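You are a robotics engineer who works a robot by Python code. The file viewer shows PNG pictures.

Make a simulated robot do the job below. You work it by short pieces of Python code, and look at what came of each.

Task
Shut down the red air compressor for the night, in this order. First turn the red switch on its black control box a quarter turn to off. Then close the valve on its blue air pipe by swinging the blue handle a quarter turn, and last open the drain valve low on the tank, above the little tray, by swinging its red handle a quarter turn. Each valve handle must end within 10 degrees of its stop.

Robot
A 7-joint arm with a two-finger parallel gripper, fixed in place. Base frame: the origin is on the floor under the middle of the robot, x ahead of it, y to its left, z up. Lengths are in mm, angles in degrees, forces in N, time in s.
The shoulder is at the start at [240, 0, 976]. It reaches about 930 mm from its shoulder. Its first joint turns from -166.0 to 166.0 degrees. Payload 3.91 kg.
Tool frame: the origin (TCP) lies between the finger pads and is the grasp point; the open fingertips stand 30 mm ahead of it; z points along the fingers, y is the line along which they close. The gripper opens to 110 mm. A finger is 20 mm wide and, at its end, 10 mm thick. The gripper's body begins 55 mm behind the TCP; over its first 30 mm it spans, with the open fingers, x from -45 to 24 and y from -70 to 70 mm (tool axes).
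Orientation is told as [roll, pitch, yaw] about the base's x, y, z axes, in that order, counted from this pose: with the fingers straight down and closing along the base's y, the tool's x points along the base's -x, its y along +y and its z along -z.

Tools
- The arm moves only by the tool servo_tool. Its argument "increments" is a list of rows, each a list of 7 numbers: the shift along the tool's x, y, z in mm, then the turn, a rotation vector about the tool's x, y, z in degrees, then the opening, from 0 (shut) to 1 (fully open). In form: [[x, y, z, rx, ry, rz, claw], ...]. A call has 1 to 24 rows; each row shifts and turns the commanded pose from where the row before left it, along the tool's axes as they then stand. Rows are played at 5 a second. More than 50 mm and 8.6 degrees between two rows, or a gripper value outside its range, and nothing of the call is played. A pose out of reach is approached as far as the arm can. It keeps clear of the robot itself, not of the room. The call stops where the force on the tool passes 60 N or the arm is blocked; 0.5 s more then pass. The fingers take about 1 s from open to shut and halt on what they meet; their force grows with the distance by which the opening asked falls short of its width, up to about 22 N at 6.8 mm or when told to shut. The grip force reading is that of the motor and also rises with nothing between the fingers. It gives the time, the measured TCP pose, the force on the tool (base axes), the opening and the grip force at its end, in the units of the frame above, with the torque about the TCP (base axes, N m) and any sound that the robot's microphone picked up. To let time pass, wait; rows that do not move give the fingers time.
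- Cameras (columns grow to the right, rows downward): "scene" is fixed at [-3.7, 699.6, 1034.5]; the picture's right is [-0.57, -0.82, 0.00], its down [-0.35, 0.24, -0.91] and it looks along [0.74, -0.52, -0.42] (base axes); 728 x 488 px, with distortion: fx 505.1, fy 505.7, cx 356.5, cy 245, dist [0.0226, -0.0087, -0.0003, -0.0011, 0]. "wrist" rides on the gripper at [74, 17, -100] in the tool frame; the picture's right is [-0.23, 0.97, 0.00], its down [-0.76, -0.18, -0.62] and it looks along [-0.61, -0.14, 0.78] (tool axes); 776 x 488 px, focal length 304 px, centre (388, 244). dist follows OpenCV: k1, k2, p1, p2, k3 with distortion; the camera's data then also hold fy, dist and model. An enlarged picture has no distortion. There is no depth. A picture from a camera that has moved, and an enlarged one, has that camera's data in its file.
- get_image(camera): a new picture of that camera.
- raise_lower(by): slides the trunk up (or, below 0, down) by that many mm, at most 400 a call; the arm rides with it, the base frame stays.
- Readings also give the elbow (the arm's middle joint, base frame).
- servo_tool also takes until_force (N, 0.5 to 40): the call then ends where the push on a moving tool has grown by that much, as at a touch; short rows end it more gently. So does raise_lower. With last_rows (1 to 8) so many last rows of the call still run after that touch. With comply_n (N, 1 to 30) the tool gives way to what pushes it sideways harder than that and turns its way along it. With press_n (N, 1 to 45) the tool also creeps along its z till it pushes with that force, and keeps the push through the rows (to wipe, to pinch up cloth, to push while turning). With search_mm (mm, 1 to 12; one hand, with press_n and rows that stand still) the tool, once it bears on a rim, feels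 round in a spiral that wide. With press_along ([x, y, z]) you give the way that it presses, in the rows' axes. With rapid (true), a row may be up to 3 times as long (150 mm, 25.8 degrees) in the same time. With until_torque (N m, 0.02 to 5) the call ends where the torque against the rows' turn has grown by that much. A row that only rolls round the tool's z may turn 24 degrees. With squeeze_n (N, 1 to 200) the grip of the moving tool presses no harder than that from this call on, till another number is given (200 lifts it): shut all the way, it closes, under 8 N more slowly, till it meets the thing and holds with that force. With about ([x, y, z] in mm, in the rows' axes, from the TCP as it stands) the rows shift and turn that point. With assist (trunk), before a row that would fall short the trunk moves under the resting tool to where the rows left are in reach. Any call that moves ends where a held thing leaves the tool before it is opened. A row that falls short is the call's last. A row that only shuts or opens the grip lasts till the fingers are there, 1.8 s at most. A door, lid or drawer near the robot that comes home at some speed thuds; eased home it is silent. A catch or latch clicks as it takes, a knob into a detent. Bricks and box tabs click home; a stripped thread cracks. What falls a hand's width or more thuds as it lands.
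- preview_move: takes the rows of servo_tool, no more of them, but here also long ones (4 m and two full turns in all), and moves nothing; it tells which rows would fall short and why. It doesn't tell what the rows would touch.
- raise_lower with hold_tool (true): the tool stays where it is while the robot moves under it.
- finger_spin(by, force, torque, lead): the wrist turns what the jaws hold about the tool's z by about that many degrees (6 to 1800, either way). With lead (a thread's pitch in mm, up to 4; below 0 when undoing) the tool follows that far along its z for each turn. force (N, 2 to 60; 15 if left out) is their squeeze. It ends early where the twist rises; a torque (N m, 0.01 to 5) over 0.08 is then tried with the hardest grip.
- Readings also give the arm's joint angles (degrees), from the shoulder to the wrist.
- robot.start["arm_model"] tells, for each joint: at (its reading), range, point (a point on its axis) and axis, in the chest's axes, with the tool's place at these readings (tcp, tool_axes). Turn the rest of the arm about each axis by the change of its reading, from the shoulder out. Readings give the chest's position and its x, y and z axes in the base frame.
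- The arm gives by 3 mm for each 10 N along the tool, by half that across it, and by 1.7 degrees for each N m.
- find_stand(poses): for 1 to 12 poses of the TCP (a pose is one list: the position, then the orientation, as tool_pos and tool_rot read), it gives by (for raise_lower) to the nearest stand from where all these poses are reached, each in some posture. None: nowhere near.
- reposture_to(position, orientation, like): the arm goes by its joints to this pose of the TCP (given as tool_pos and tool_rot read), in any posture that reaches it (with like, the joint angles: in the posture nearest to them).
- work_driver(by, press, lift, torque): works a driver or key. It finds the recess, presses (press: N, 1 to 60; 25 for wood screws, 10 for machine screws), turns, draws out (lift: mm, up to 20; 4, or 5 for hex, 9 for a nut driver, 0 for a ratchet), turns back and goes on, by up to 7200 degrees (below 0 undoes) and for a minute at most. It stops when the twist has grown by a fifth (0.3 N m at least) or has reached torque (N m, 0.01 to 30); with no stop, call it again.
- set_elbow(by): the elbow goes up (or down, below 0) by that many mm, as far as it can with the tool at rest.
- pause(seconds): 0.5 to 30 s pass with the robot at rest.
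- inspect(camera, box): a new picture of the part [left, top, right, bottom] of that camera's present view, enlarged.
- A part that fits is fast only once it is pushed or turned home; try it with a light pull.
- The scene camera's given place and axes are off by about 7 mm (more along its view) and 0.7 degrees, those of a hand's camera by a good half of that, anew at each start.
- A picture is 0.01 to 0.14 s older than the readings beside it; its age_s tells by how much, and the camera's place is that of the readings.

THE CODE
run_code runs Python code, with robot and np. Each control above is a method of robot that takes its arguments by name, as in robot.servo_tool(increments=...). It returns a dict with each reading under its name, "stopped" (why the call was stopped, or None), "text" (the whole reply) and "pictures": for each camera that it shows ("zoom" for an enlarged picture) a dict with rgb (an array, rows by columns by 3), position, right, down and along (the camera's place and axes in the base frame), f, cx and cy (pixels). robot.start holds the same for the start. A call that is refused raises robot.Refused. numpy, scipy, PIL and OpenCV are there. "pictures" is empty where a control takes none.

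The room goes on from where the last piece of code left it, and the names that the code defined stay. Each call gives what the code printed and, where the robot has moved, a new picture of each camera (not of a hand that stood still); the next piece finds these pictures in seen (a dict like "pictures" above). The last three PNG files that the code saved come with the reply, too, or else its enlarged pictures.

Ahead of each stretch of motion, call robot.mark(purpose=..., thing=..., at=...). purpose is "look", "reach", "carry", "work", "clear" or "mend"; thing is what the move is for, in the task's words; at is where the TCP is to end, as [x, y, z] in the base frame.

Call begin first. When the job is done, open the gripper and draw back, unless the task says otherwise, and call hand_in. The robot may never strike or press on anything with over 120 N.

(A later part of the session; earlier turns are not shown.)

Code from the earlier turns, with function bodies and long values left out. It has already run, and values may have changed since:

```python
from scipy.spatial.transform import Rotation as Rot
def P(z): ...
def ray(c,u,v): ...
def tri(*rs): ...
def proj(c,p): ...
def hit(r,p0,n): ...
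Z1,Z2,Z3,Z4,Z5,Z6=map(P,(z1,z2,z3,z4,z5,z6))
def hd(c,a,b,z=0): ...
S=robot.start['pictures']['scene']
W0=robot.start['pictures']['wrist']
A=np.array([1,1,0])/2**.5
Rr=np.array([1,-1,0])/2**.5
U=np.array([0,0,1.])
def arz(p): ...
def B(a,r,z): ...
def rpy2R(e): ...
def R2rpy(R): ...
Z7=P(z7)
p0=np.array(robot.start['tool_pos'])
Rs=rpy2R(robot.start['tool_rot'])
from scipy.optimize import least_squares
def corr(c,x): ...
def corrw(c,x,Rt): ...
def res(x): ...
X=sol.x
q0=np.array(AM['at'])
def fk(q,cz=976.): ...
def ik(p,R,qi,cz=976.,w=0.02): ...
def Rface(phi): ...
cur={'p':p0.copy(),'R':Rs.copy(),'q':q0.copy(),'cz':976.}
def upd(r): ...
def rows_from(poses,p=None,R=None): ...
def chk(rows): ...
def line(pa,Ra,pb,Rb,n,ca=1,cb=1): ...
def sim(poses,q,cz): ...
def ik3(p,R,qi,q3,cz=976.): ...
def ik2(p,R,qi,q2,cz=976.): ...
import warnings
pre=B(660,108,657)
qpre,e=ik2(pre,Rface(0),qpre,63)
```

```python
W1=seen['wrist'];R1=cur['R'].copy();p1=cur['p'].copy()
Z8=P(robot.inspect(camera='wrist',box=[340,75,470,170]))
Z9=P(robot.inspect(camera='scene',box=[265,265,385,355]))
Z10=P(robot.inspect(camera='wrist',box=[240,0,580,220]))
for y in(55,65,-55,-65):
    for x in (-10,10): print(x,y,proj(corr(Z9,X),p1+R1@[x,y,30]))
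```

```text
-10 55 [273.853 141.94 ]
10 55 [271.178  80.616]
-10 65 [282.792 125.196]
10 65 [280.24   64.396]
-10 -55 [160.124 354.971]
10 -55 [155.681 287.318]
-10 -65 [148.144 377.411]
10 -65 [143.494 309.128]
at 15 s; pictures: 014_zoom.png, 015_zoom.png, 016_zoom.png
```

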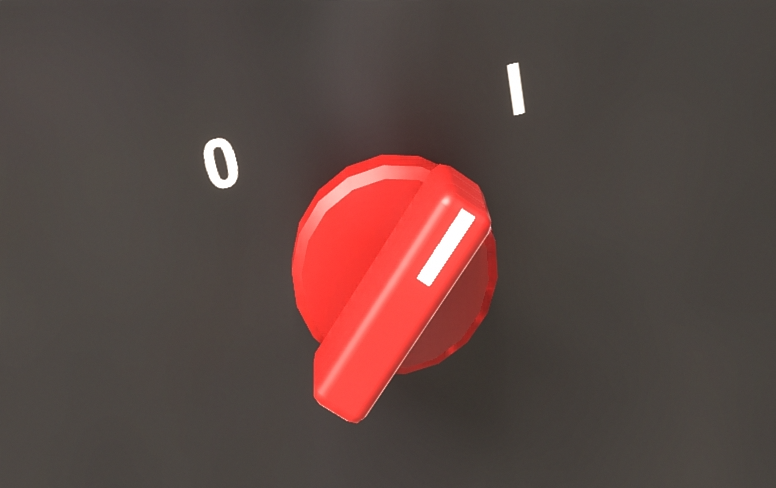

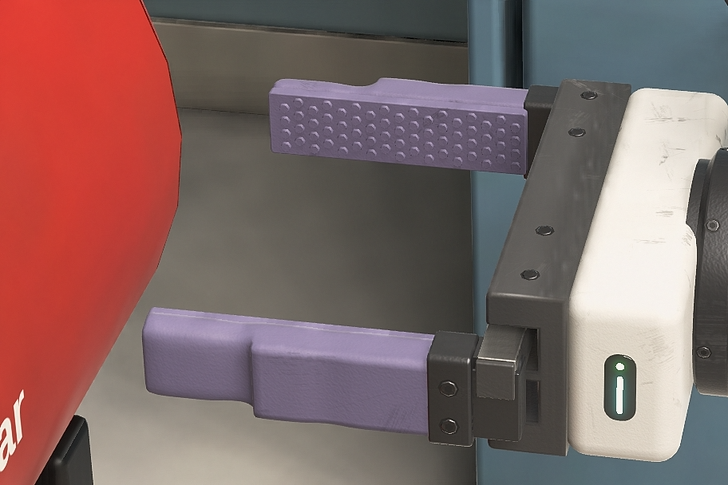

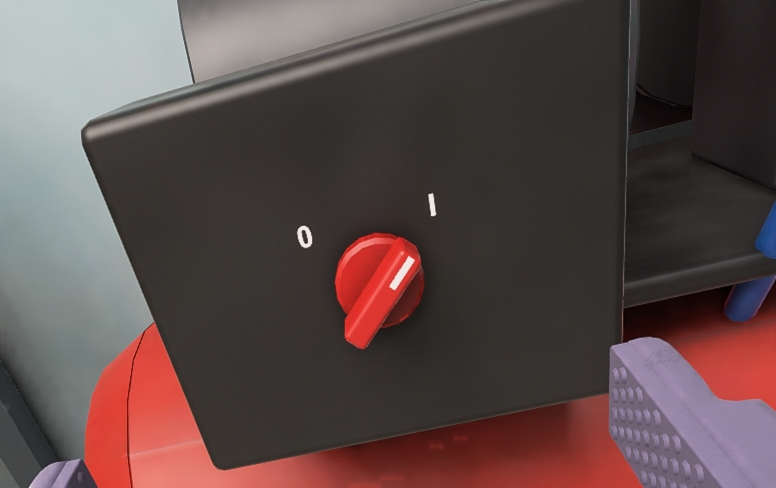

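```python
Z11=P(robot.inspect(camera='wrist',box=[470,135,600,217]))
Z12=P(robot.inspect(camera='wrist',box=[200,180,330,262]))
for y in(55,-55):
    for x in (-10,10): print(x,y,proj(Z11 if y>0 else Z12,p1+R1@[x,y,30]))
```

```text
-10 55 [219.414 360.001]
10 55 [222.178 128.628]
-10 -55 [561.474 337.997]
10 -55 [461.457 150.473]
at 17 s; pictures: 017_zoom.png, 018_zoom.png
```

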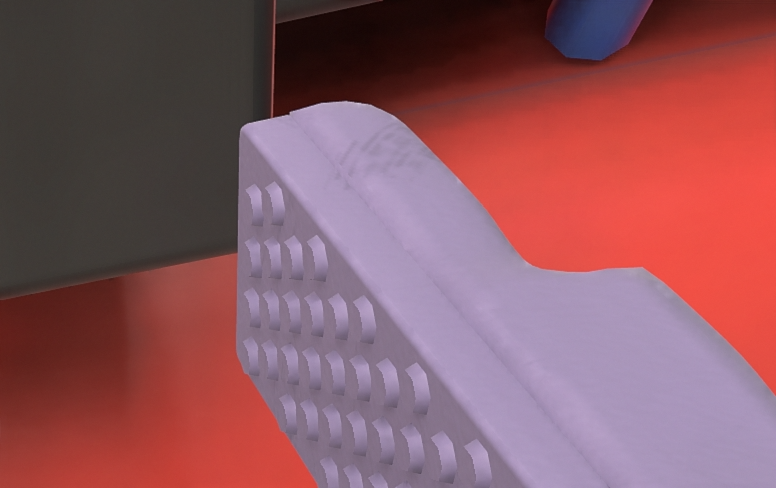

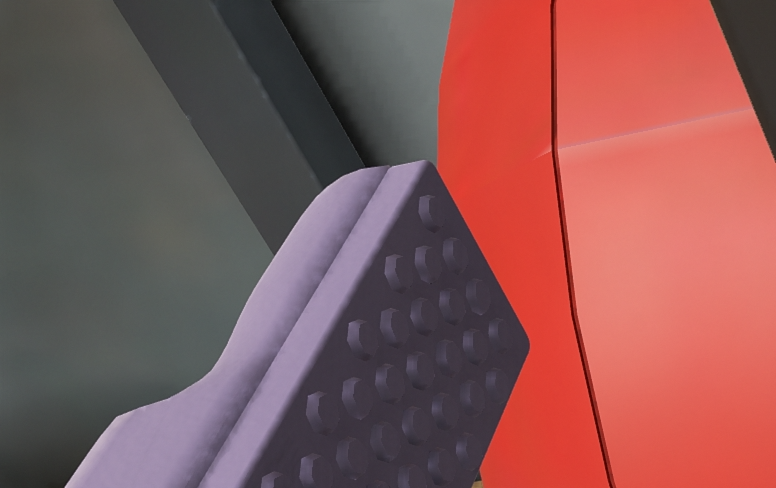

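```python
fs=[(Z7,p0,Rs,(-10,-1,30),(389,385)),(Z7,p0,Rs,(10,-1,30),(432,394)),(Z7,p0,Rs,(10,1,30),(218,434)),
    (Z9,p1,R1,(-10,1,30),(272,152)),(Z9,p1,R1,(10,1,30),(270,91)),(Z9,p1,R1,(10,-1,30),(152,306))]
fw=[(Z11,(-10,1,30),(237,358)),(Z11,(10,1,30),(240,125)),(Z12,(-10,-1,30),(531,345)),(Z12,(10,-1,30),(431,158))]
pairs=[((Z3,551,150),(Z4,247,268),Rs,2),((Z3,462,297),(Z4,406,128),Rs,2),((Z3,411,290),(Z4,433,155),Rs,2),((Z2,472,110),(Z5,570,405),Rs,2),((S,485,381),(W0,317,118),Rs,5),((S,347,367),(W0,433,186),Rs,5),
       ((Z1,252,244),(Z8,221,163),R1,.6),((Z1,322,163),(Z8,516,89),R1,.6),((Z1,399,233),(Z8,446,247),R1,.6),((Z1,103,206),(Z10,88,134),R1,1.5)]
def res(x):
    r=list(x[:3]/5)+list(x[3:6]/.5)+list(x[6:9]/2.5)+list(x[9:12]/.3)+[(x[12]-56)/2,x[13]/1]
    for c,p,R,q,uv in fs: r+=list((proj(corr(c,x),p+R@[q[0],q[1]*x[12],q[2]+x[13]])-uv)/3)
    for c,q,uv in fw: r+=list((proj(corrw(c,x[6:],R1),p1+R1@[q[0],q[1]*x[12],q[2]+x[13]])-uv)/4)
    for s,w,R,sg in pairs:
        o1,d1=ray(corr(s[0],x),*s[1:]);o2,d2=ray(corrw(w[0],x[6:],R),*w[1:])
        n=np.cross(d1,d2);n/=np.linalg.norm(n);r.append((o2-o1)@n/sg)
    return np.array(r)
sol=least_squares(res,np.r_[np.zeros(12),56,0]);X=sol.x;print(X,sol.fun)
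for s,w,R,_ in pairs:
    p,e=tri(ray(corr(s[0],X),*s[1:]),ray(corrw(w[0],X[6:],R),*w[1:]));print(p,arz(p),e)
def rs(c,u,v): return ray(corr(c,X),u,v)
def rw(c,R,u,v): return ray(corrw(c,X[6:],R),u,v)
pw,_=tri(rs(Z1,399,233),rw(Z8,R1,446,247));pf,_=tri(rs(Z1,252,244),rw(Z8,R1,221,163))
for uv in((468,212),(424,282),(471,208),(336,412),(446,200),(490,228),(320,393),(364,418)): print(uv,arz(hit(rw(Z8,R1,*uv),pw,A)))
for uv in((292,265),(498,265),(395,154)): print(uv,arz(hit(rw(Z8,R1,*uv),pf-8*A,A)))
for uv in((88,134),(220,468),(620,392),(627,10)): print(uv,arz(hit(rw(Z10,R1,*uv),pf,A)))
```

```text
[ 2.595 -4.065  4.462  0.128 -0.804  0.082 -0.97   0.807  1.758  0.082
 -0.03   0.061 56.243 -0.229] [ 0.519 -0.813  0.892  0.257 -1.609  0.163 -0.388  0.323  0.703  0.274
 -0.099  0.204  0.122 -0.229  0.09  -0.107  0.061 -0.126 -0.317  0.671
  0.413  0.195  0.046  0.067 -0.065  0.044 -0.16   0.277  0.118 -0.323
  0.569  0.196 -0.382 -0.306 -0.901  0.141 -0.033  0.914  0.823  0.218
  0.22  -0.265  0.281  0.624]
[778.153 319.126 210.193] [775.893 324.581 210.193] [0.9, 0.9]
[736.572 381.523 205.936] [790.613 251.057 205.936] [0.1, 0.1]
[750.35  395.839 206.209] [810.478 250.677 206.209] [0.0, 0.0]
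[920.81  230.565 737.859] [814.145 488.077 737.859] [0.9, 0.9]
[ 803.187 -327.591   13.144] [336.297 799.58   13.144] [2.1, 2.1]
[1106.597  -22.236   10.863] [766.759 798.205  10.863] [0.5, 0.5]
[648.318 509.827 670.9  ] [818.932  97.928 670.9  ] [0.1, 0.1]
[680.908 477.519 670.981] [819.131 143.818 670.981] [0.1, 0.1]
[650.874 468.157 659.178] [791.275 129.2   659.178] [0.1, 0.1]
[606.252 555.998 717.318] [821.835  35.535 717.318] [0.5, 0.5]
(468, 212) [791.275 133.058 663.25 ]
(424, 282) [791.275 125.305 655.157]
(471, 208) [791.275 133.554 663.684]
(336, 412) [791.275 108.785 639.096]
(446, 200) [791.275 130.336 665.531]
(490, 228) [791.275 135.719 660.411]
(320, 393) [791.275 107.078 642.536]
(364, 418) [791.275 112.727 637.208]
(292, 265) [810.932 105.715 655.912]
(498, 265) [810.932 136.86  648.64 ]
(395, 154) [810.932 124.411 668.126]
(88, 134) [818.932  36.779 717.879]
(220, 468) [818.932  35.709 585.698]
(620, 392) [818.932 208.65  583.423]
(627, 10) [818.932 208.007 710.412]
at 17 s; pictures: none, as the robot has not moved
```

```python
def ss(s): s=min(max(s,0),1);return s*s*(3-2*s)
def L(p): return [float(v) for v in p]
sw=B(776,121,651)
a0=arz(cur['p']);poses=[]
v=Rot.from_matrix(cur['R'].T@Rface(44.5)).as_rotvec()
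n=11
for i in range(1,n+1):
    s=i/n;t=ss(s/0.8)
    poses.append((B(a0[0]+(776-a0[0])*ss(s),a0[1]+(121-a0[1])*t,a0[2]+(651-a0[2])*t),cur['R']@Rot.from_rotvec(v*t).as_matrix(),1-0.68*min(1,s/0.6)))
rows=rows_from(poses);chk(rows)
print(robot.preview_move(increments=rows+[[0,0,0,0,0,-90,0]])['text'])
robot.mark(purpose='reach',thing='red switch on the control box',at=L(sw))
r=upd(robot.servo_tool(increments=rows))
```

```text
11 max step 15.9 7.53
every row is in reach
time: 21.3
tool_pos: [634.1, 463.3, 649.2]
tool_rot: [-89.3, 45.5, 135.0]
force: [0.3, -0.2, 0.2]
moment: [0.02, 0.0, 0.0]
opening: 34.8
grip_force: 0.1
joint angles: [12.8, 52.2, -112.5, 99.7, -49.4, -55.1, -32.0]
elbow: [517.2, -26.2, 743.9]
joints allow a turn about the tool's z of: [270.0, -180.0]
trunk travel left (down, up): [-491.0, 191.0]
chest position: [139.5, -0.6, 975.9]
chest axes: [[1.0, 0.0, 0.0], [0.0, 1.0, 0.0], [0.0, 0.0, 1.0]]
arz [775.979 120.774 649.2  ] toolz [ 1.     0.009 -0.009] toolx [-0.     0.701  0.713]
at 21 s; pictures: scene, wrist
```

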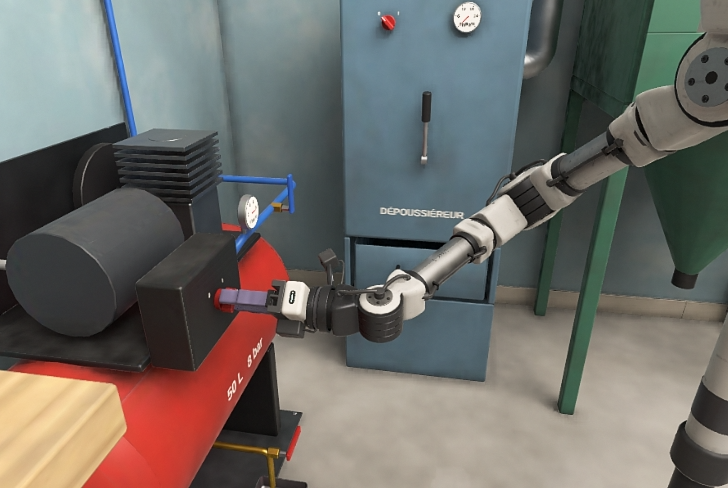

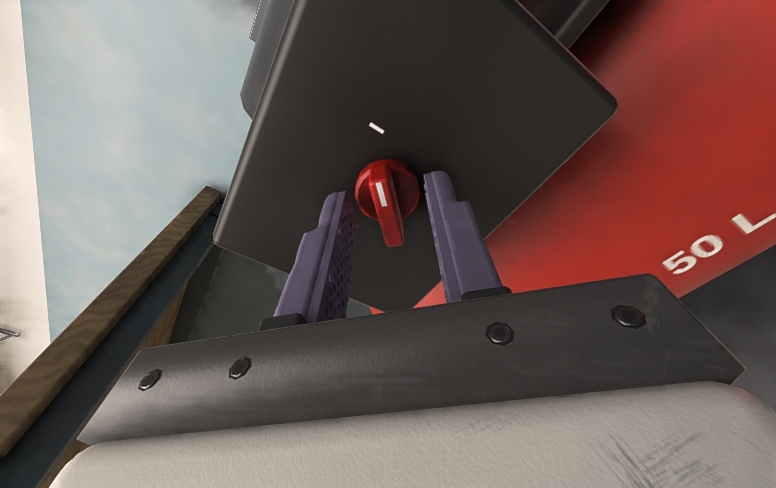

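```python
R2=cur['R'].copy();p2=cur['p'].copy()
Z13=P(robot.inspect(camera='wrist',box=[290,115,500,255]))
Z14=P(robot.inspect(camera='scene',box=[180,260,300,340]))
c=corrw(Z13,X[6:],R2)
print(proj(c,pw),proj(c,B(819.1,143.8,671)))
```

```text
[329.929 267.149] [313.249  34.232]
at 23 s; pictures: 022_zoom.png, 023_zoom.png
```

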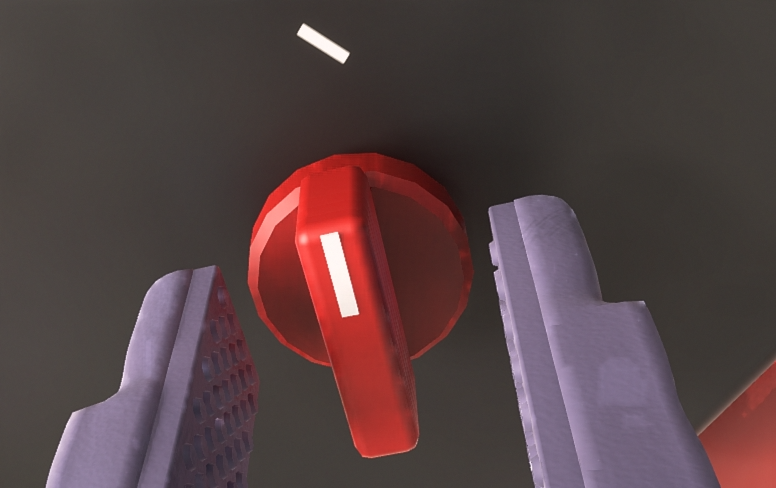

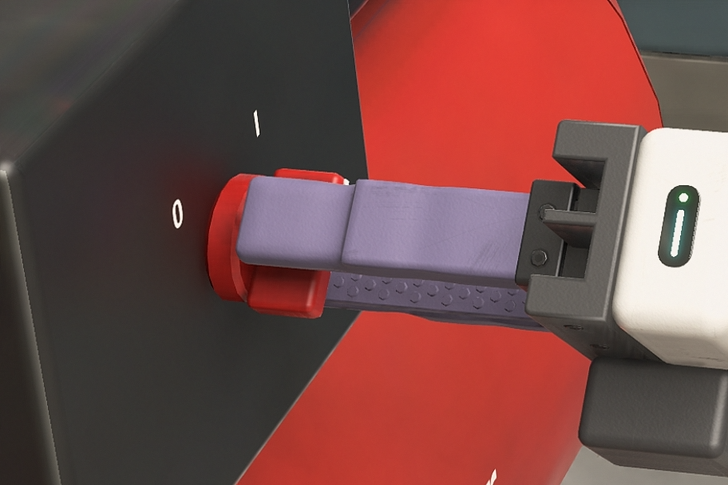

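```python
for uv in ((329,234),(350,316)): print(R2.T@(hit(ray(c,*uv),pw,A)-p2))
robot.mark(purpose='work',thing='red switch on the control box',at=L(cur['p']))
r=upd(robot.servo_tool(increments=[[0,0,0,0,0,0,0]]))
if 5<r['opening']<14 and np.linalg.norm(r['force'])<15:
    r=upd(robot.servo_tool(increments=[[0,0,0,0,0,-d,0] for d in (5,9,11,12,12,12,10,8,6,3,2)],until_torque=0.9))
```

```text
[17.278 -0.187 15.295]
[ 5.839 -0.457 15.291]
time: 24.2
tool_pos: [632.8, 464.0, 650.4]
tool_rot: [-89.7, 45.5, 135.1]
force: [-0.5, 1.9, 0.7]
mean force: [-0.24, 0.39, 0.4]
moment: [0.06, -0.07, 0.09]
opening: 9.0
grip_force: 22.0
joint angles: [12.8, 52.2, -112.5, 99.7, -49.7, -54.9, -31.8]
elbow: [517.2, -26.2, 743.9]
joints allow a turn about the tool's z of: [270.0, -180.0]
trunk travel left (down, up): [-491.0, 191.0]
chest position: [139.4, -0.6, 976.0]
chest axes: [[1.0, 0.0, 0.0002], [0.0, 1.0, 0.0], [-0.0002, 0.0, 1.0]]
arz [775.555 119.36  650.4  ] toolz [ 1.     0.002 -0.004] toolx [0.001 0.701 0.713]
time: 26.7
tool_pos: [632.8, 464.0, 650.3]
tool_rot: [90.0, 44.9, -45.1]
force: [-3.7, -0.8, 3.1]
moment: [0.21, 0.17, 0.29]
opening: 9.0
grip_force: 22.0
joint angles: [-1.8, 74.5, -128.2, 99.5, -37.1, -72.9, -100.4]
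elbow: [581.4, 36.2, 858.8]
joints allow a turn about the tool's z of: [360.0, -90.0]
trunk travel left (down, up): [-491.0, 191.0]
chest position: [139.3, -0.7, 976.2]
chest axes: [[1.0, -0.0001, 0.0003], [0.0001, 1.0, 0.0001], [-0.0003, -0.0001, 1.0]]
heard: click
arz [775.555 119.36  650.3  ] toolz [ 1.     0.002 -0.   ] toolx [ 0.001 -0.708  0.706]
at 27 s; pictures: scene, wrist
```

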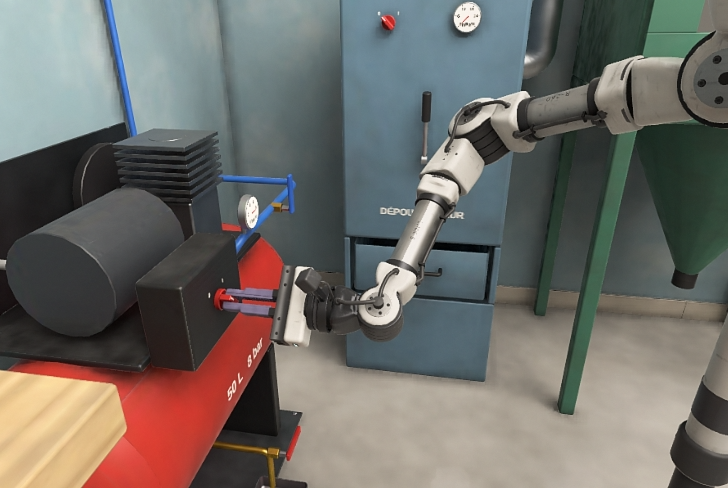

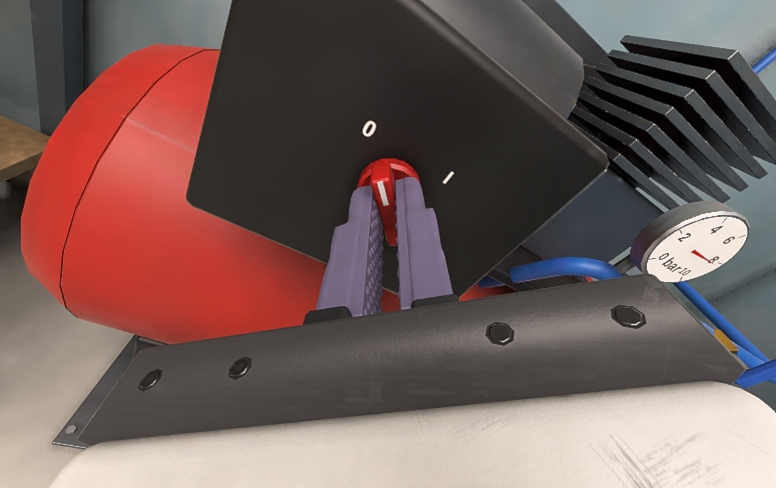

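```python
a0=arz(cur['p']);tgt=np.array([740,486,708.])
v=Rot.from_matrix(cur['R'].T@Rface(0)).as_rotvec()
back=[(cur['p'],cur['R'],0.35),(cur['p']-8*A,cur['R'],0.4),(cur['p']-24*A,cur['R'],0.42)]
poses=[];n=14
for i in range(1,n+1):
    s=i/n;t=ss(s)
    a=(a0[0]-24)+(tgt[0]-(a0[0]-24))*s-22*np.sin(np.pi*s**0.7)
    poses.append((B(a,a0[1]+(tgt[1]-a0[1])*t,a0[2]+(tgt[2]-a0[2])*t),cur['R']@Rot.from_rotvec(v*t).as_matrix(),0.42))
rows=rows_from(back+poses);chk(rows)
print(sim(back+poses,cur['q'],976))
pv=robot.preview_move(increments=rows);print(pv['text'])
if 'every row' in pv['text']:
    robot.mark(purpose='clear',thing='red switch on the control box',at=L(back[-1][0]))
    r=robot.servo_tool(increments=rows[:3]);print(r['text'])
    if not r['stopped']:
        Z15=P(robot.inspect(camera='wrist',box=[290,85,500,225]))
        robot.mark(purpose='reach',thing='blue handle of the air pipe valve',at=L(B(*tgt)))
        r=upd(robot.servo_tool(increments=rows[3:]))
```

```text
17 max step 39.5 4.8
(array([  34.555,   88.281, -130.357,   91.558,  -72.543,  -42.21 ,
        -15.888]), np.float64(0.002491941023023746), np.float64(13.266285992243297))
every row is in reach
time: 28.9
tool_pos: [615.4, 446.4, 649.2]
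tool_rot: [89.3, 44.3, -45.9]
force: [0.3, -0.2, 0.5]
moment: [0.01, -0.01, 0.0]
opening: 46.9
grip_force: 0.1
joint angles: [-0.1, 74.4, -129.6, 103.7, -37.4, -75.8, -102.4]
elbow: [578.7, 26.4, 856.2]
joints allow a turn about the tool's z of: [360.0, -90.0]
trunk travel left (down, up): [-491.0, 192.0]
chest position: [139.5, -0.6, 976.1]
chest axes: [[1.0, 0.0, 0.0], [0.0, 1.0, 0.0], [0.0, 0.0, 1.0]]
time: 32.1
tool_pos: [866.5, 176.9, 709.4]
tool_rot: [63.3, 89.2, -71.7]
force: [0.3, -0.9, -0.1]
moment: [-0.03, 0.05, -0.03]
opening: 46.9
grip_force: 0.1
joint angles: [38.3, 84.7, -125.4, 92.3, -75.3, -36.7, -19.2]
elbow: [538.4, -197.2, 923.1]
joints allow a turn about the tool's z of: [190.0, -160.0]
trunk travel left (down, up): [-491.0, 192.0]
chest position: [140.5, 0.7, 975.0]
chest axes: [[1.0, 0.0, -0.0001], [0.0, 1.0, 0.0], [0.0001, 0.0, 1.0]]
arz [737.795 487.621 709.4  ] toolz [ 1.     0.    -0.006] toolx [ 0.006 -0.012  1.   ]
at 32 s; pictures: scene, wrist, 029_zoom.png
```

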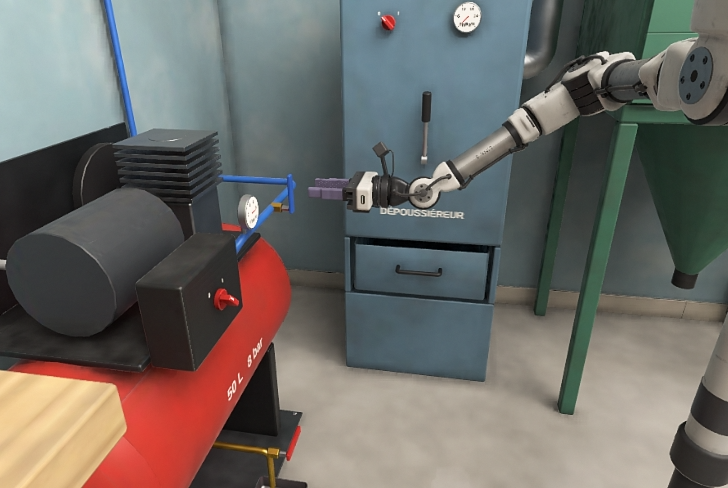

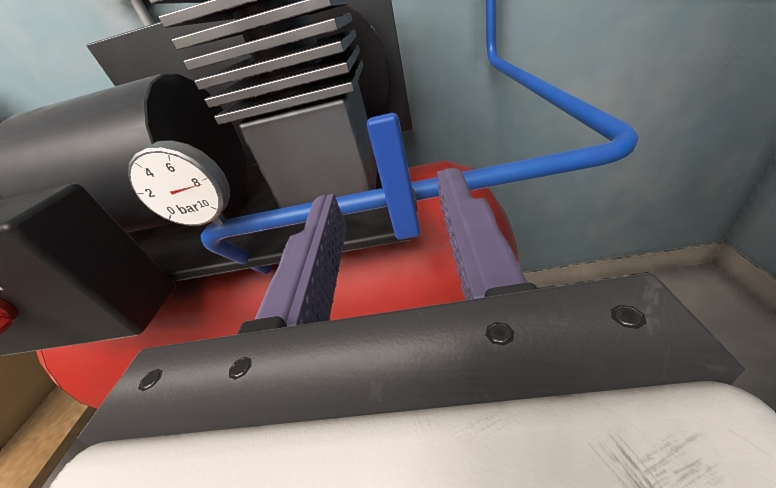

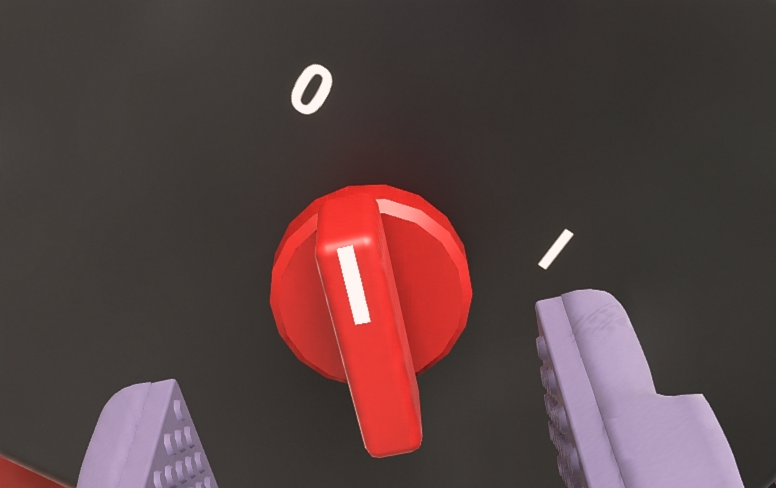

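```python
R3=cur['R'].copy();p3=cur['p'].copy()
Z16=P(robot.inspect(camera='wrist',box=[280,100,520,251]))
Z17=P(robot.inspect(camera='scene',box=[245,160,345,227]))
```

```text
at 32 s; pictures: 032_zoom.png, 033_zoom.png
```

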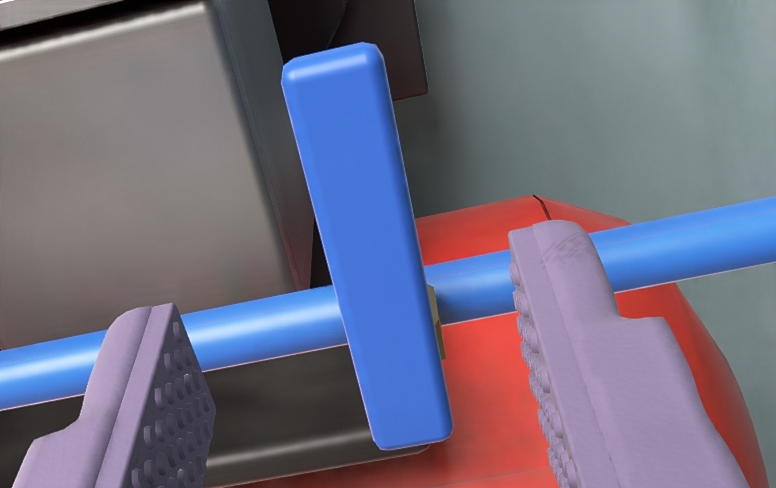

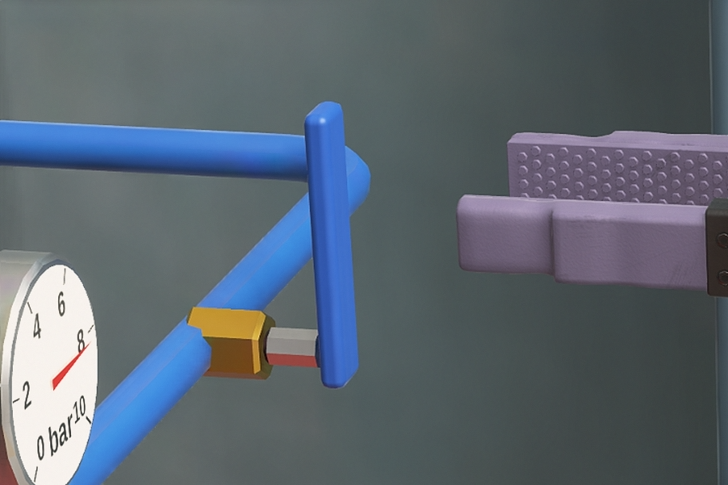

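```python
for nm,s,w in (('TL',(322,120),(292,78)),('TR',(340,106),(376,58)),('BL',(342,386),(380,447)),('BR',(357,371),(450,436))):
    p,e=tri(rs(Z17,*s),rw(Z16,R3,*w));print(nm,arz(p),e)
for y in (24.5,-24.5):
    for x in(-10,10): print(x,y,proj(corr(Z17,X),p3+R3@[x,y,30]))
for uv in ((283,90),(386,68),(372,436),(453,422)): print(uv,arz(hit(rw(Z16,R3,*uv),B(815,0,0),A)))
for uv in ((292,347),(230,343),(324,108),(339,383)): print(uv,arz(hit(rs(Z17,*uv),B(0,489,0),Rr)))
for uv in ((20,377),(280,326),(470,290),(760,233)): print('pipe',uv,arz(hit(rw(Z16,R3,*uv),B(0,0,659),U)))
```

```text
TL [813.492 483.949 734.377] [0.4, 0.4]
TR [812.652 498.635 734.498] [0.2, 0.2]
BL [812.423 482.968 653.307] [0.3, 0.3]
BR [812.673 498.507 652.464] [0.0, 0.0]
-10 24.5 [507.129 214.234]
10 24.5 [503.511 149.446]
-10 -24.5 [463.753 269.714]
10 -24.5 [459.629 202.646]
(283, 90) [815.    481.632 731.899]
(386, 68) [815.    499.864 731.649]
(372, 436) [815.    481.459 654.395]
(453, 422) [815.    499.654 654.299]
(292, 347) [829.282 489.    662.695]
(230, 343) [848.531 489.    662.886]
(324, 108) [814.409 489.    736.81 ]
(339, 383) [815.448 489.    652.065]
pipe (20, 377) [862.771 386.113 659.   ]
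pipe (280, 326) [862.916 458.891 659.   ]
pipe (470, 290) [862.382 508.749 659.   ]
pipe (760, 233) [862.603 580.029 659.   ]
at 32 s; pictures: none, as the robot has not moved
```

```python
pivB=B(815,490.6,660.7)
g=B(798,490.6,715.7)
a0=arz(cur['p']);tg=arz(g);v=Rot.from_matrix(cur['R'].T@Rface(0)).as_rotvec()
poses=[]
for i in range(1,7):
    s=i/6;t=ss(s/0.7)
    poses.append((B(a0[0]+(tg[0]-a0[0])*ss(s),a0[1]+(tg[1]-a0[1])*t,a0[2]+(tg[2]-a0[2])*t),cur['R']@Rot.from_rotvec(v*t).as_matrix(),0.42 if i<2 else 0.36))
rows=rows_from(poses);chk(rows)
robot.mark(purpose='reach',thing='blue handle of the air pipe valve',at=L(g))
r=upd(robot.servo_tool(increments=rows+[[0,0,0,0,0,0,0]]))
```

```text
6 max step 14.7 0.27
time: 34.3
tool_pos: [913.2, 218.9, 715.6]
tool_rot: [-95.7, 89.7, 129.2]
force: [0.8, 0.0, 0.4]
moment: [0.05, -0.01, 0.02]
opening: 17.8
grip_force: 22.2
joint angles: [29.5, 83.4, -122.7, 81.3, -75.5, -34.4, -13.6]
elbow: [564.4, -147.7, 911.7]
joints allow a turn about the tool's z of: [190.0, -170.0]
trunk travel left (down, up): [-491.0, 192.0]
chest position: [140.4, 0.7, 975.2]
chest axes: [[1.0, 0.0, 0.0], [0.0, 1.0, 0.0], [0.0, 0.0, 1.0]]
arz [800.516 490.944 715.6  ] toolz [1.    0.002 0.001] toolx [-0.001  0.005  1.   ]
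at 34 s; pictures: scene, wrist
```

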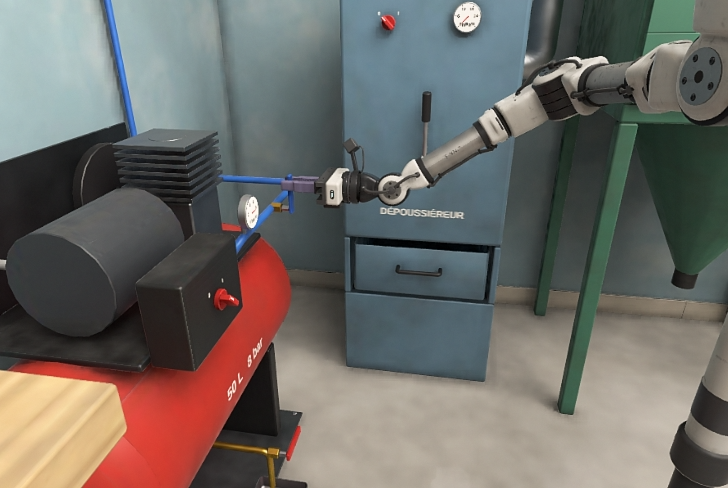

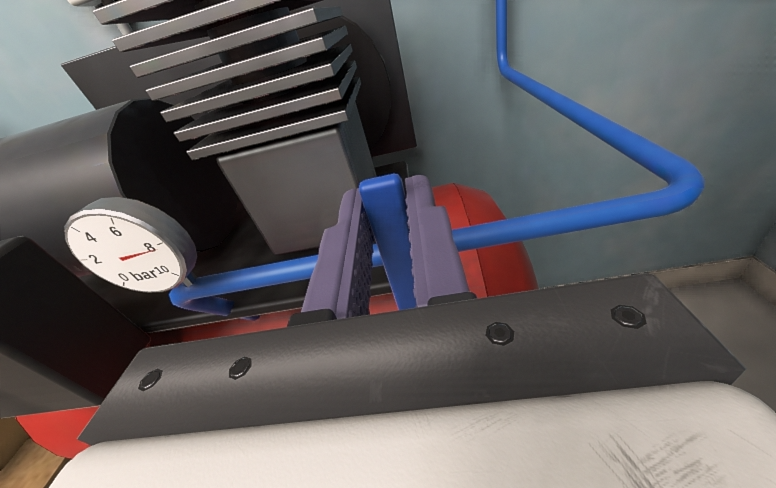

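```python
ds=[1,1.5,1.5,2,2,3,4,5,5,5,5,5,5,5,5,5,5,5,5,5,4,3,2,1];print(sum(ds),len(ds))
ab=cur['R'].T@(pivB-cur['p']);ab[2]=0;print(ab)
robot.mark(purpose='work',thing='blue handle of the air pipe valve',at=L(B(800,545.6,660.7)))
r=upd(robot.servo_tool(increments=[[0,0,0,0,0,d,0] for d in ds],about=L(ab),until_force=22))
```

```text
90.0 24
[-54.909  -0.083   0.   ]
time: 39.4
tool_pos: [951.9, 179.0, 660.1]
tool_rot: [-89.9, 0.5, 134.9]
force: [4.9, 0.8, 0.2]
moment: [-0.27, -0.1, 0.05]
opening: 17.3
grip_force: 22.1
joint angles: [26.2, 77.2, -124.9, 63.9, -93.8, -36.9, 95.1]
elbow: [564.3, -126.9, 874.8]
joints allow a turn about the tool's z of: [70.0, -270.0]
trunk travel left (down, up): [-491.0, 192.0]
chest position: [140.8, 0.8, 975.1]
chest axes: [[1.0, 0.0, -0.0006], [0.0, 1.0, -0.0001], [0.0006, 0.0001, 1.0]]
arz [799.667 546.523 660.1  ] toolz [ 1.     0.002 -0.002] toolx [-0.002  1.     0.009]
at 39 s; pictures: scene, wrist
```

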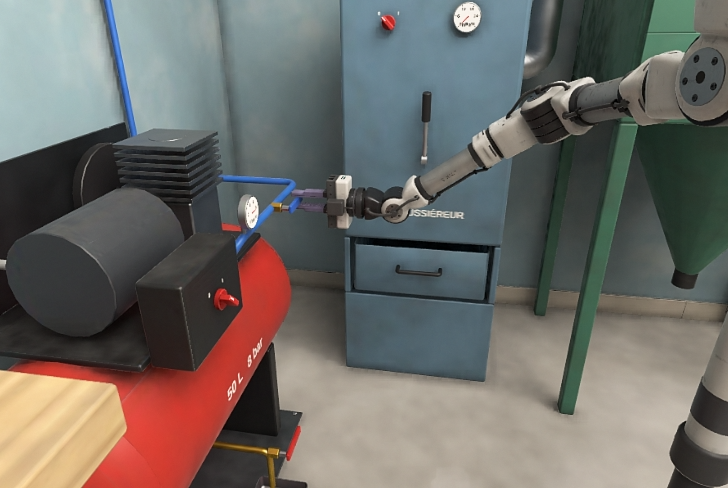

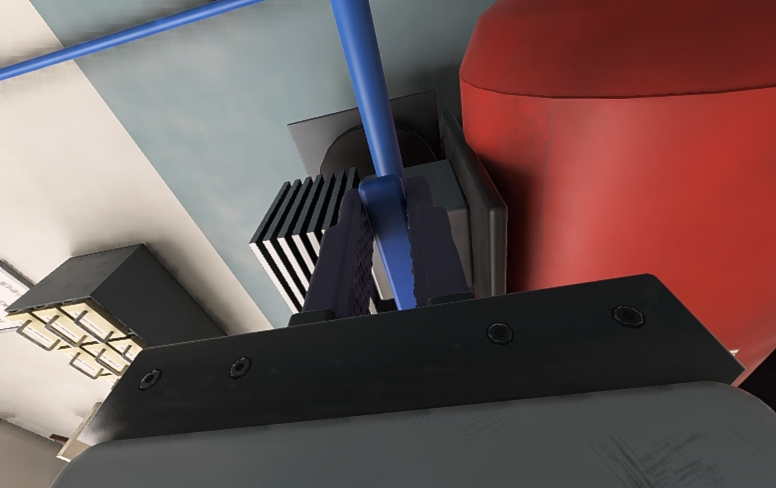

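```python
r=upd(robot.servo_tool(increments=[[0,0,0,0,0,1,0]]*4,about=L(ab),until_force=12))
```

```text
time: 40.5
tool_pos: [951.0, 179.9, 660.1]
tool_rot: [-90.1, -3.0, 134.8]
force: [2.4, -0.7, 2.9]
moment: [-0.54, -0.42, -0.02]
opening: 18.7
grip_force: 22.0
joint angles: [26.1, 76.9, -124.8, 63.6, -93.7, -37.1, 98.4]
elbow: [564.2, -125.9, 873.4]
joints allow a turn about the tool's z of: [70.0, -300.0]
trunk travel left (down, up): [-491.0, 192.0]
chest position: [140.2, 0.7, 975.3]
chest axes: [[1.0, 0.0, 0.0003], [0.0, 1.0, 0.0001], [-0.0003, -0.0001, 1.0]]
arz [799.667 545.25  660.1  ] toolz [1.    0.004 0.002] toolx [-0.003  0.999 -0.052]
at 40 s; pictures: scene, wrist
```

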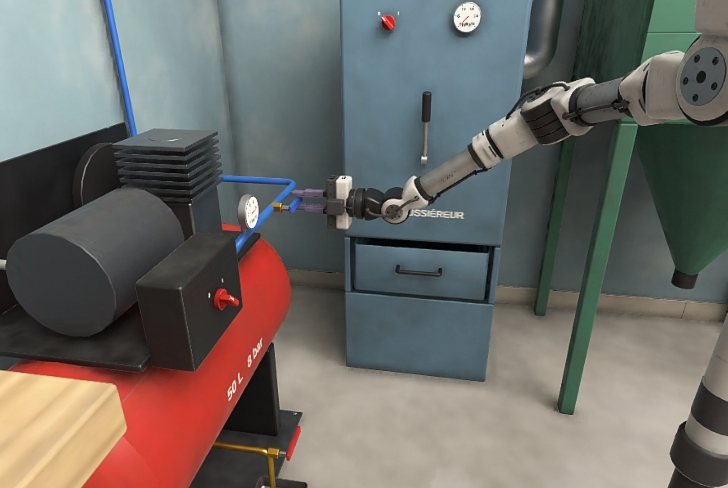

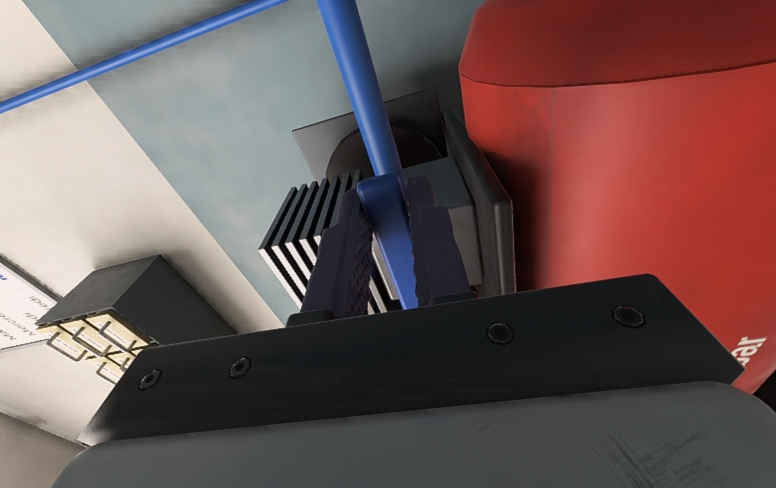

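```python
p,e=tri(rs(S,249,356),rw(W0,Rs,716,73),rw(W1,R1,551,271));print('tank text',arz(p),e)
a0=arz(cur['p']);tgt=np.array([690,305,606.])
v=Rot.from_matrix(cur['R'].T@Rface(90)).as_rotvec()
back=[(cur['p'],cur['R'],0.42),(cur['p']-8*A,cur['R'],0.42),(cur['p']-22*A,cur['R'],0.42),(cur['p']-38*A,cur['R'],0.42)]
poses=[];n=11
for i in range(1,n+1):
    s=i/n;t=ss(s)
    a=(a0[0]-38)+(tgt[0]-(a0[0]-38))*(1-(1-s)**2.5)
    poses.append((B(a,a0[1]+(tgt[1]-a0[1])*t,a0[2]+(tgt[2]-a0[2])*t),cur['R']@Rot.from_rotvec(v*t).as_matrix(),0.42))
rows=rows_from(back+poses);chk(rows)
q,e,m=sim(back+poses,cur['q'],976);print(q,e,m,[arz(x).round() for x in fk(q,576)[2]])
print(sim(line(B(690,305,206),Rface(90),B(760,305,206),Rface(90),4)+line(B(760,305,206),Rface(90),B(760,250,261),Rface(0),8),q,576))
pv=robot.preview_move(increments=rows);print(pv['text'])
```

```text
tank text [845.541 266.863 428.648] [6.5, 2.6, 4.8]
15 max step 34.0 0.41
[  39.438   63.067 -130.294  102.712  -70.093  -46.067   39.988] 0.0026795139302531294 16.706144764842776 [array([170., 169., 676.]), array([170., 169., 576.]), array([179., 265., 527.]), array([227., 476., 393.]), array([315., 440., 319.]), array([485., 305., 206.]), array([555., 305., 206.])]
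(array([  13.351,   81.504, -133.543,  102.84 ,  -45.503,  -64.264,
        -45.49 ]), np.float64(0.0027923507115762162), np.float64(13.457322450797818))
every row is in reach
at 40 s; pictures: scene, wrist
```

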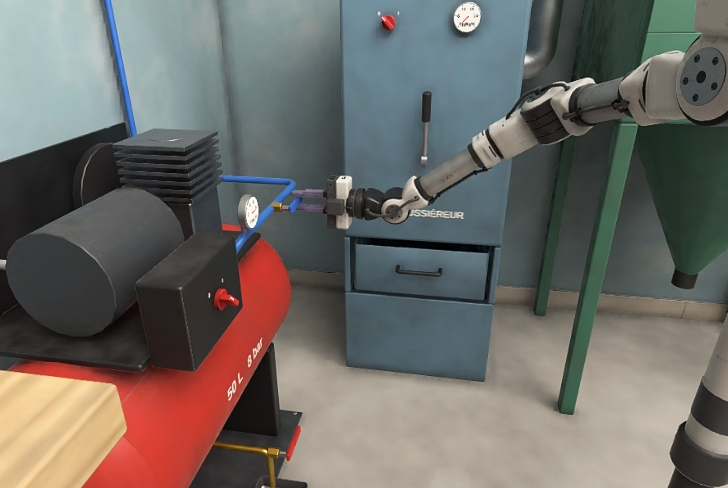

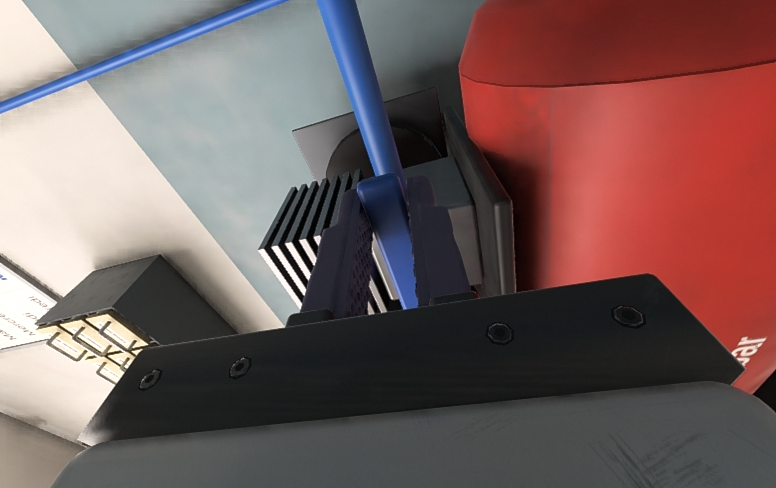

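```python
robot.mark(purpose='clear',thing='blue handle of the air pipe valve',at=L(back[-1][0]))
r=robot.servo_tool(increments=rows[:4]);print(r['text'])
if not r['stopped']:
    R4=rpy2R(r['tool_rot'])
    Z18=P(robot.inspect(camera='wrist',box=[250,100,550,300]))
    robot.mark(purpose='reach',thing='red handle of the drain valve',at=L(B(690,305,206)))
    r=upd(robot.servo_tool(increments=rows[4:]))
```

```text
time: 42.3
tool_pos: [923.3, 153.9, 657.5]
tool_rot: [-89.8, -4.0, 134.6]
force: [0.2, -0.8, 0.1]
moment: [-0.02, -0.02, 0.0]
opening: 45.7
grip_force: 0.0
joint angles: [32.1, 78.3, -126.8, 71.8, -92.0, -38.2, 95.0]
elbow: [550.2, -161.3, 882.8]
joints allow a turn about the tool's z of: [70.0, -270.0]
trunk travel left (down, up): [-491.0, 192.0]
chest position: [139.6, 0.0, 975.4]
chest axes: [[1.0, 0.0, 0.0], [0.0, 1.0, 0.0], [0.0, 0.0, 1.0]]
time: 44.8
tool_pos: [701.5, 272.7, 609.6]
tool_rot: [-90.0, -1.3, 134.9]
force: [0.3, 0.9, -0.3]
moment: [-0.01, 0.02, -0.01]
opening: 45.7
grip_force: 0.1
joint angles: [40.0, 62.7, -129.9, 103.5, -69.7, -45.6, 40.0]
elbow: [494.2, -178.1, 791.4]
joints allow a turn about the tool's z of: [330.0, -220.0]
trunk travel left (down, up): [-491.0, 192.0]
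chest position: [139.6, 0.0, 975.3]
chest axes: [[1.0, 0.0, 0.0], [0.0, 1.0, 0.0], [0.0, 0.0, 1.0]]
arz [688.863 303.207 609.6  ] toolz [ 1.     0.002 -0.   ] toolx [-0.002  1.    -0.023]
at 45 s; pictures: scene, wrist, 043_zoom.png
```

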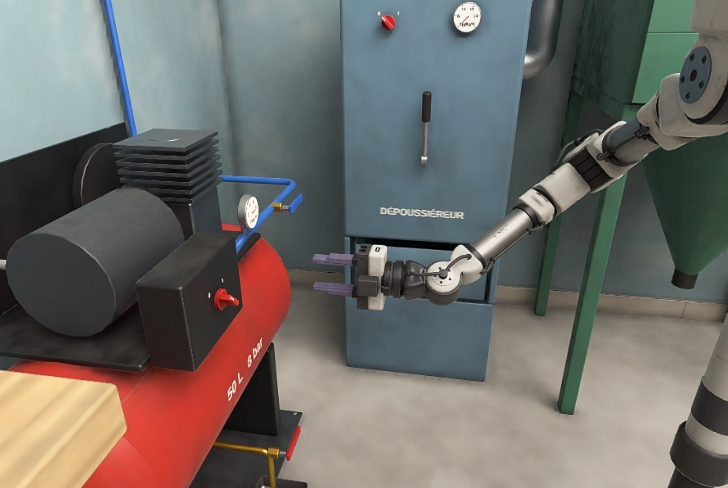

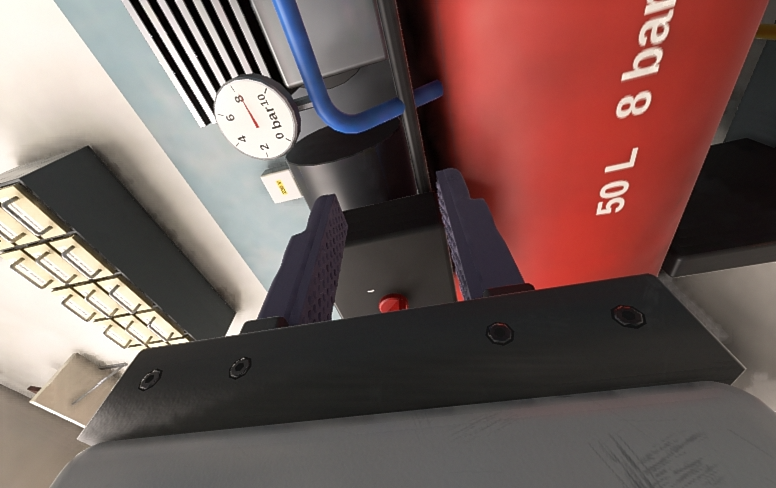

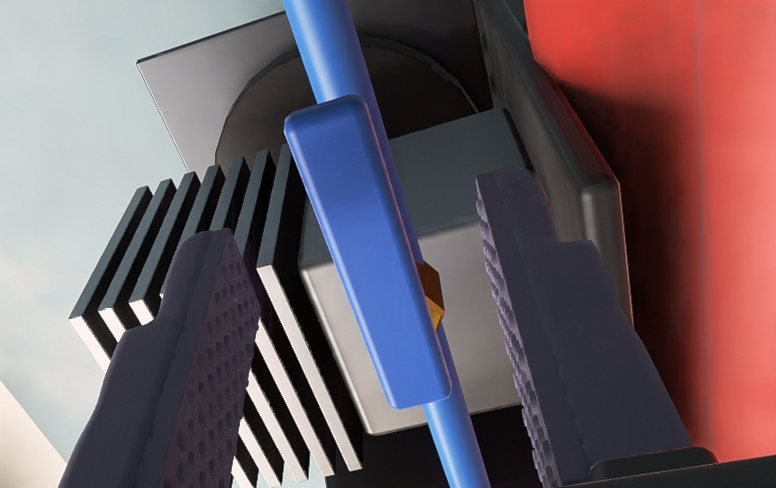

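```python
e1=arz(hit(rw(Z18,R4,286,138),B(815,0,0),A));e2=arz(hit(rw(Z18,R4,386,398),B(815,0,0),A));print('blue angle from level',np.degrees(np.arctan2(e1[2]-e2[2],e1[1]-e2[1])))
r=upd(robot.raise_lower(by=-400))
R5=cur['R'].copy();p5=cur['p'].copy()
Z19=P(robot.inspect(camera='wrist',box=[270,70,540,240]))
Z20=P(robot.inspect(camera='scene',box=[250,408,370,488]))
```

```text
blue angle from level -0.03971119519385632
time: 49.2
tool_pos: [702.5, 273.7, 303.0]
tool_rot: [-90.0, -1.3, 134.9]
force: [-0.2, -0.7, -0.5]
moment: [0.01, -0.05, 0.0]
opening: 45.7
grip_force: 0.1
joint angles: [39.5, 63.3, -130.1, 103.5, -69.3, -46.2, 40.4]
elbow: [495.6, -177.6, 486.3]
out of reach, approached as far as the arm can: row 1 (row 1: the arm would meet the robot's body; short by 93.0 mm and 0.0 degrees)
trunk travel left (down, up): [-184.0, 499.0]
chest position: [140.8, 0.9, 669.1]
chest axes: [[1.0, 0.0, 0.0], [0.0, 1.0, 0.0], [0.0, 0.0, 1.0]]
arz [690.278 303.207 303.   ] toolz [ 1.     0.002 -0.   ] toolx [-0.002  1.    -0.023]
at 49 s; pictures: scene, wrist, 047_zoom.png, 048_zoom.png
```

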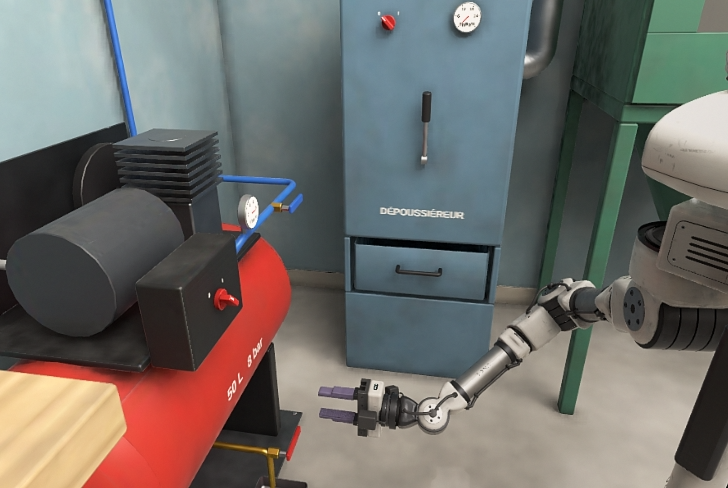

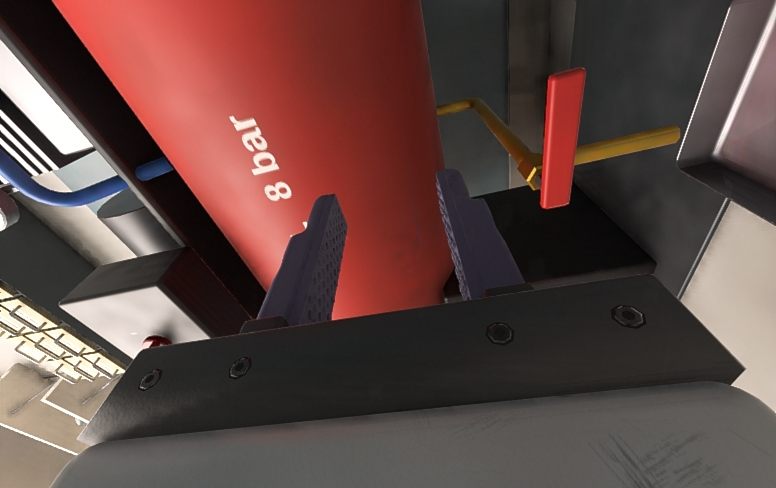

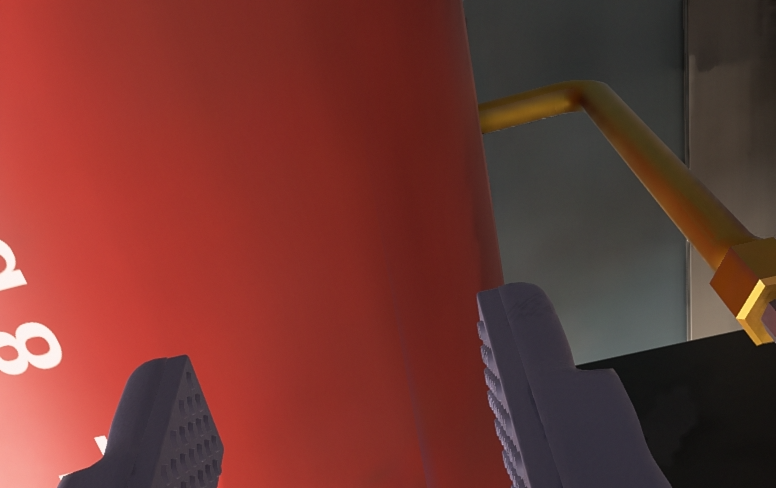

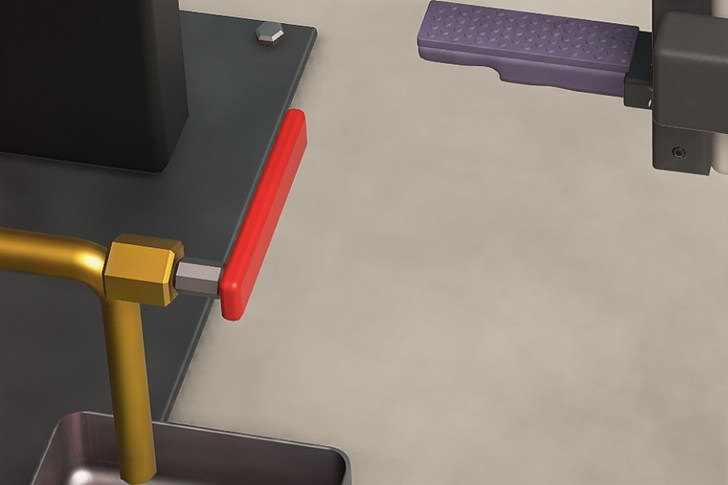

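```python
Z21=P(robot.inspect(camera='wrist',box=[450,55,720,225]))
for y in (24,):
    for x in(-10,10): print(x,y,proj(corr(Z20,X),p5+R5@[x,y,30]))
```

```text
-10 24 [418.136  52.096]
10 24 [432.301  12.393]
at 49 s; pictures: 050_zoom.png
```

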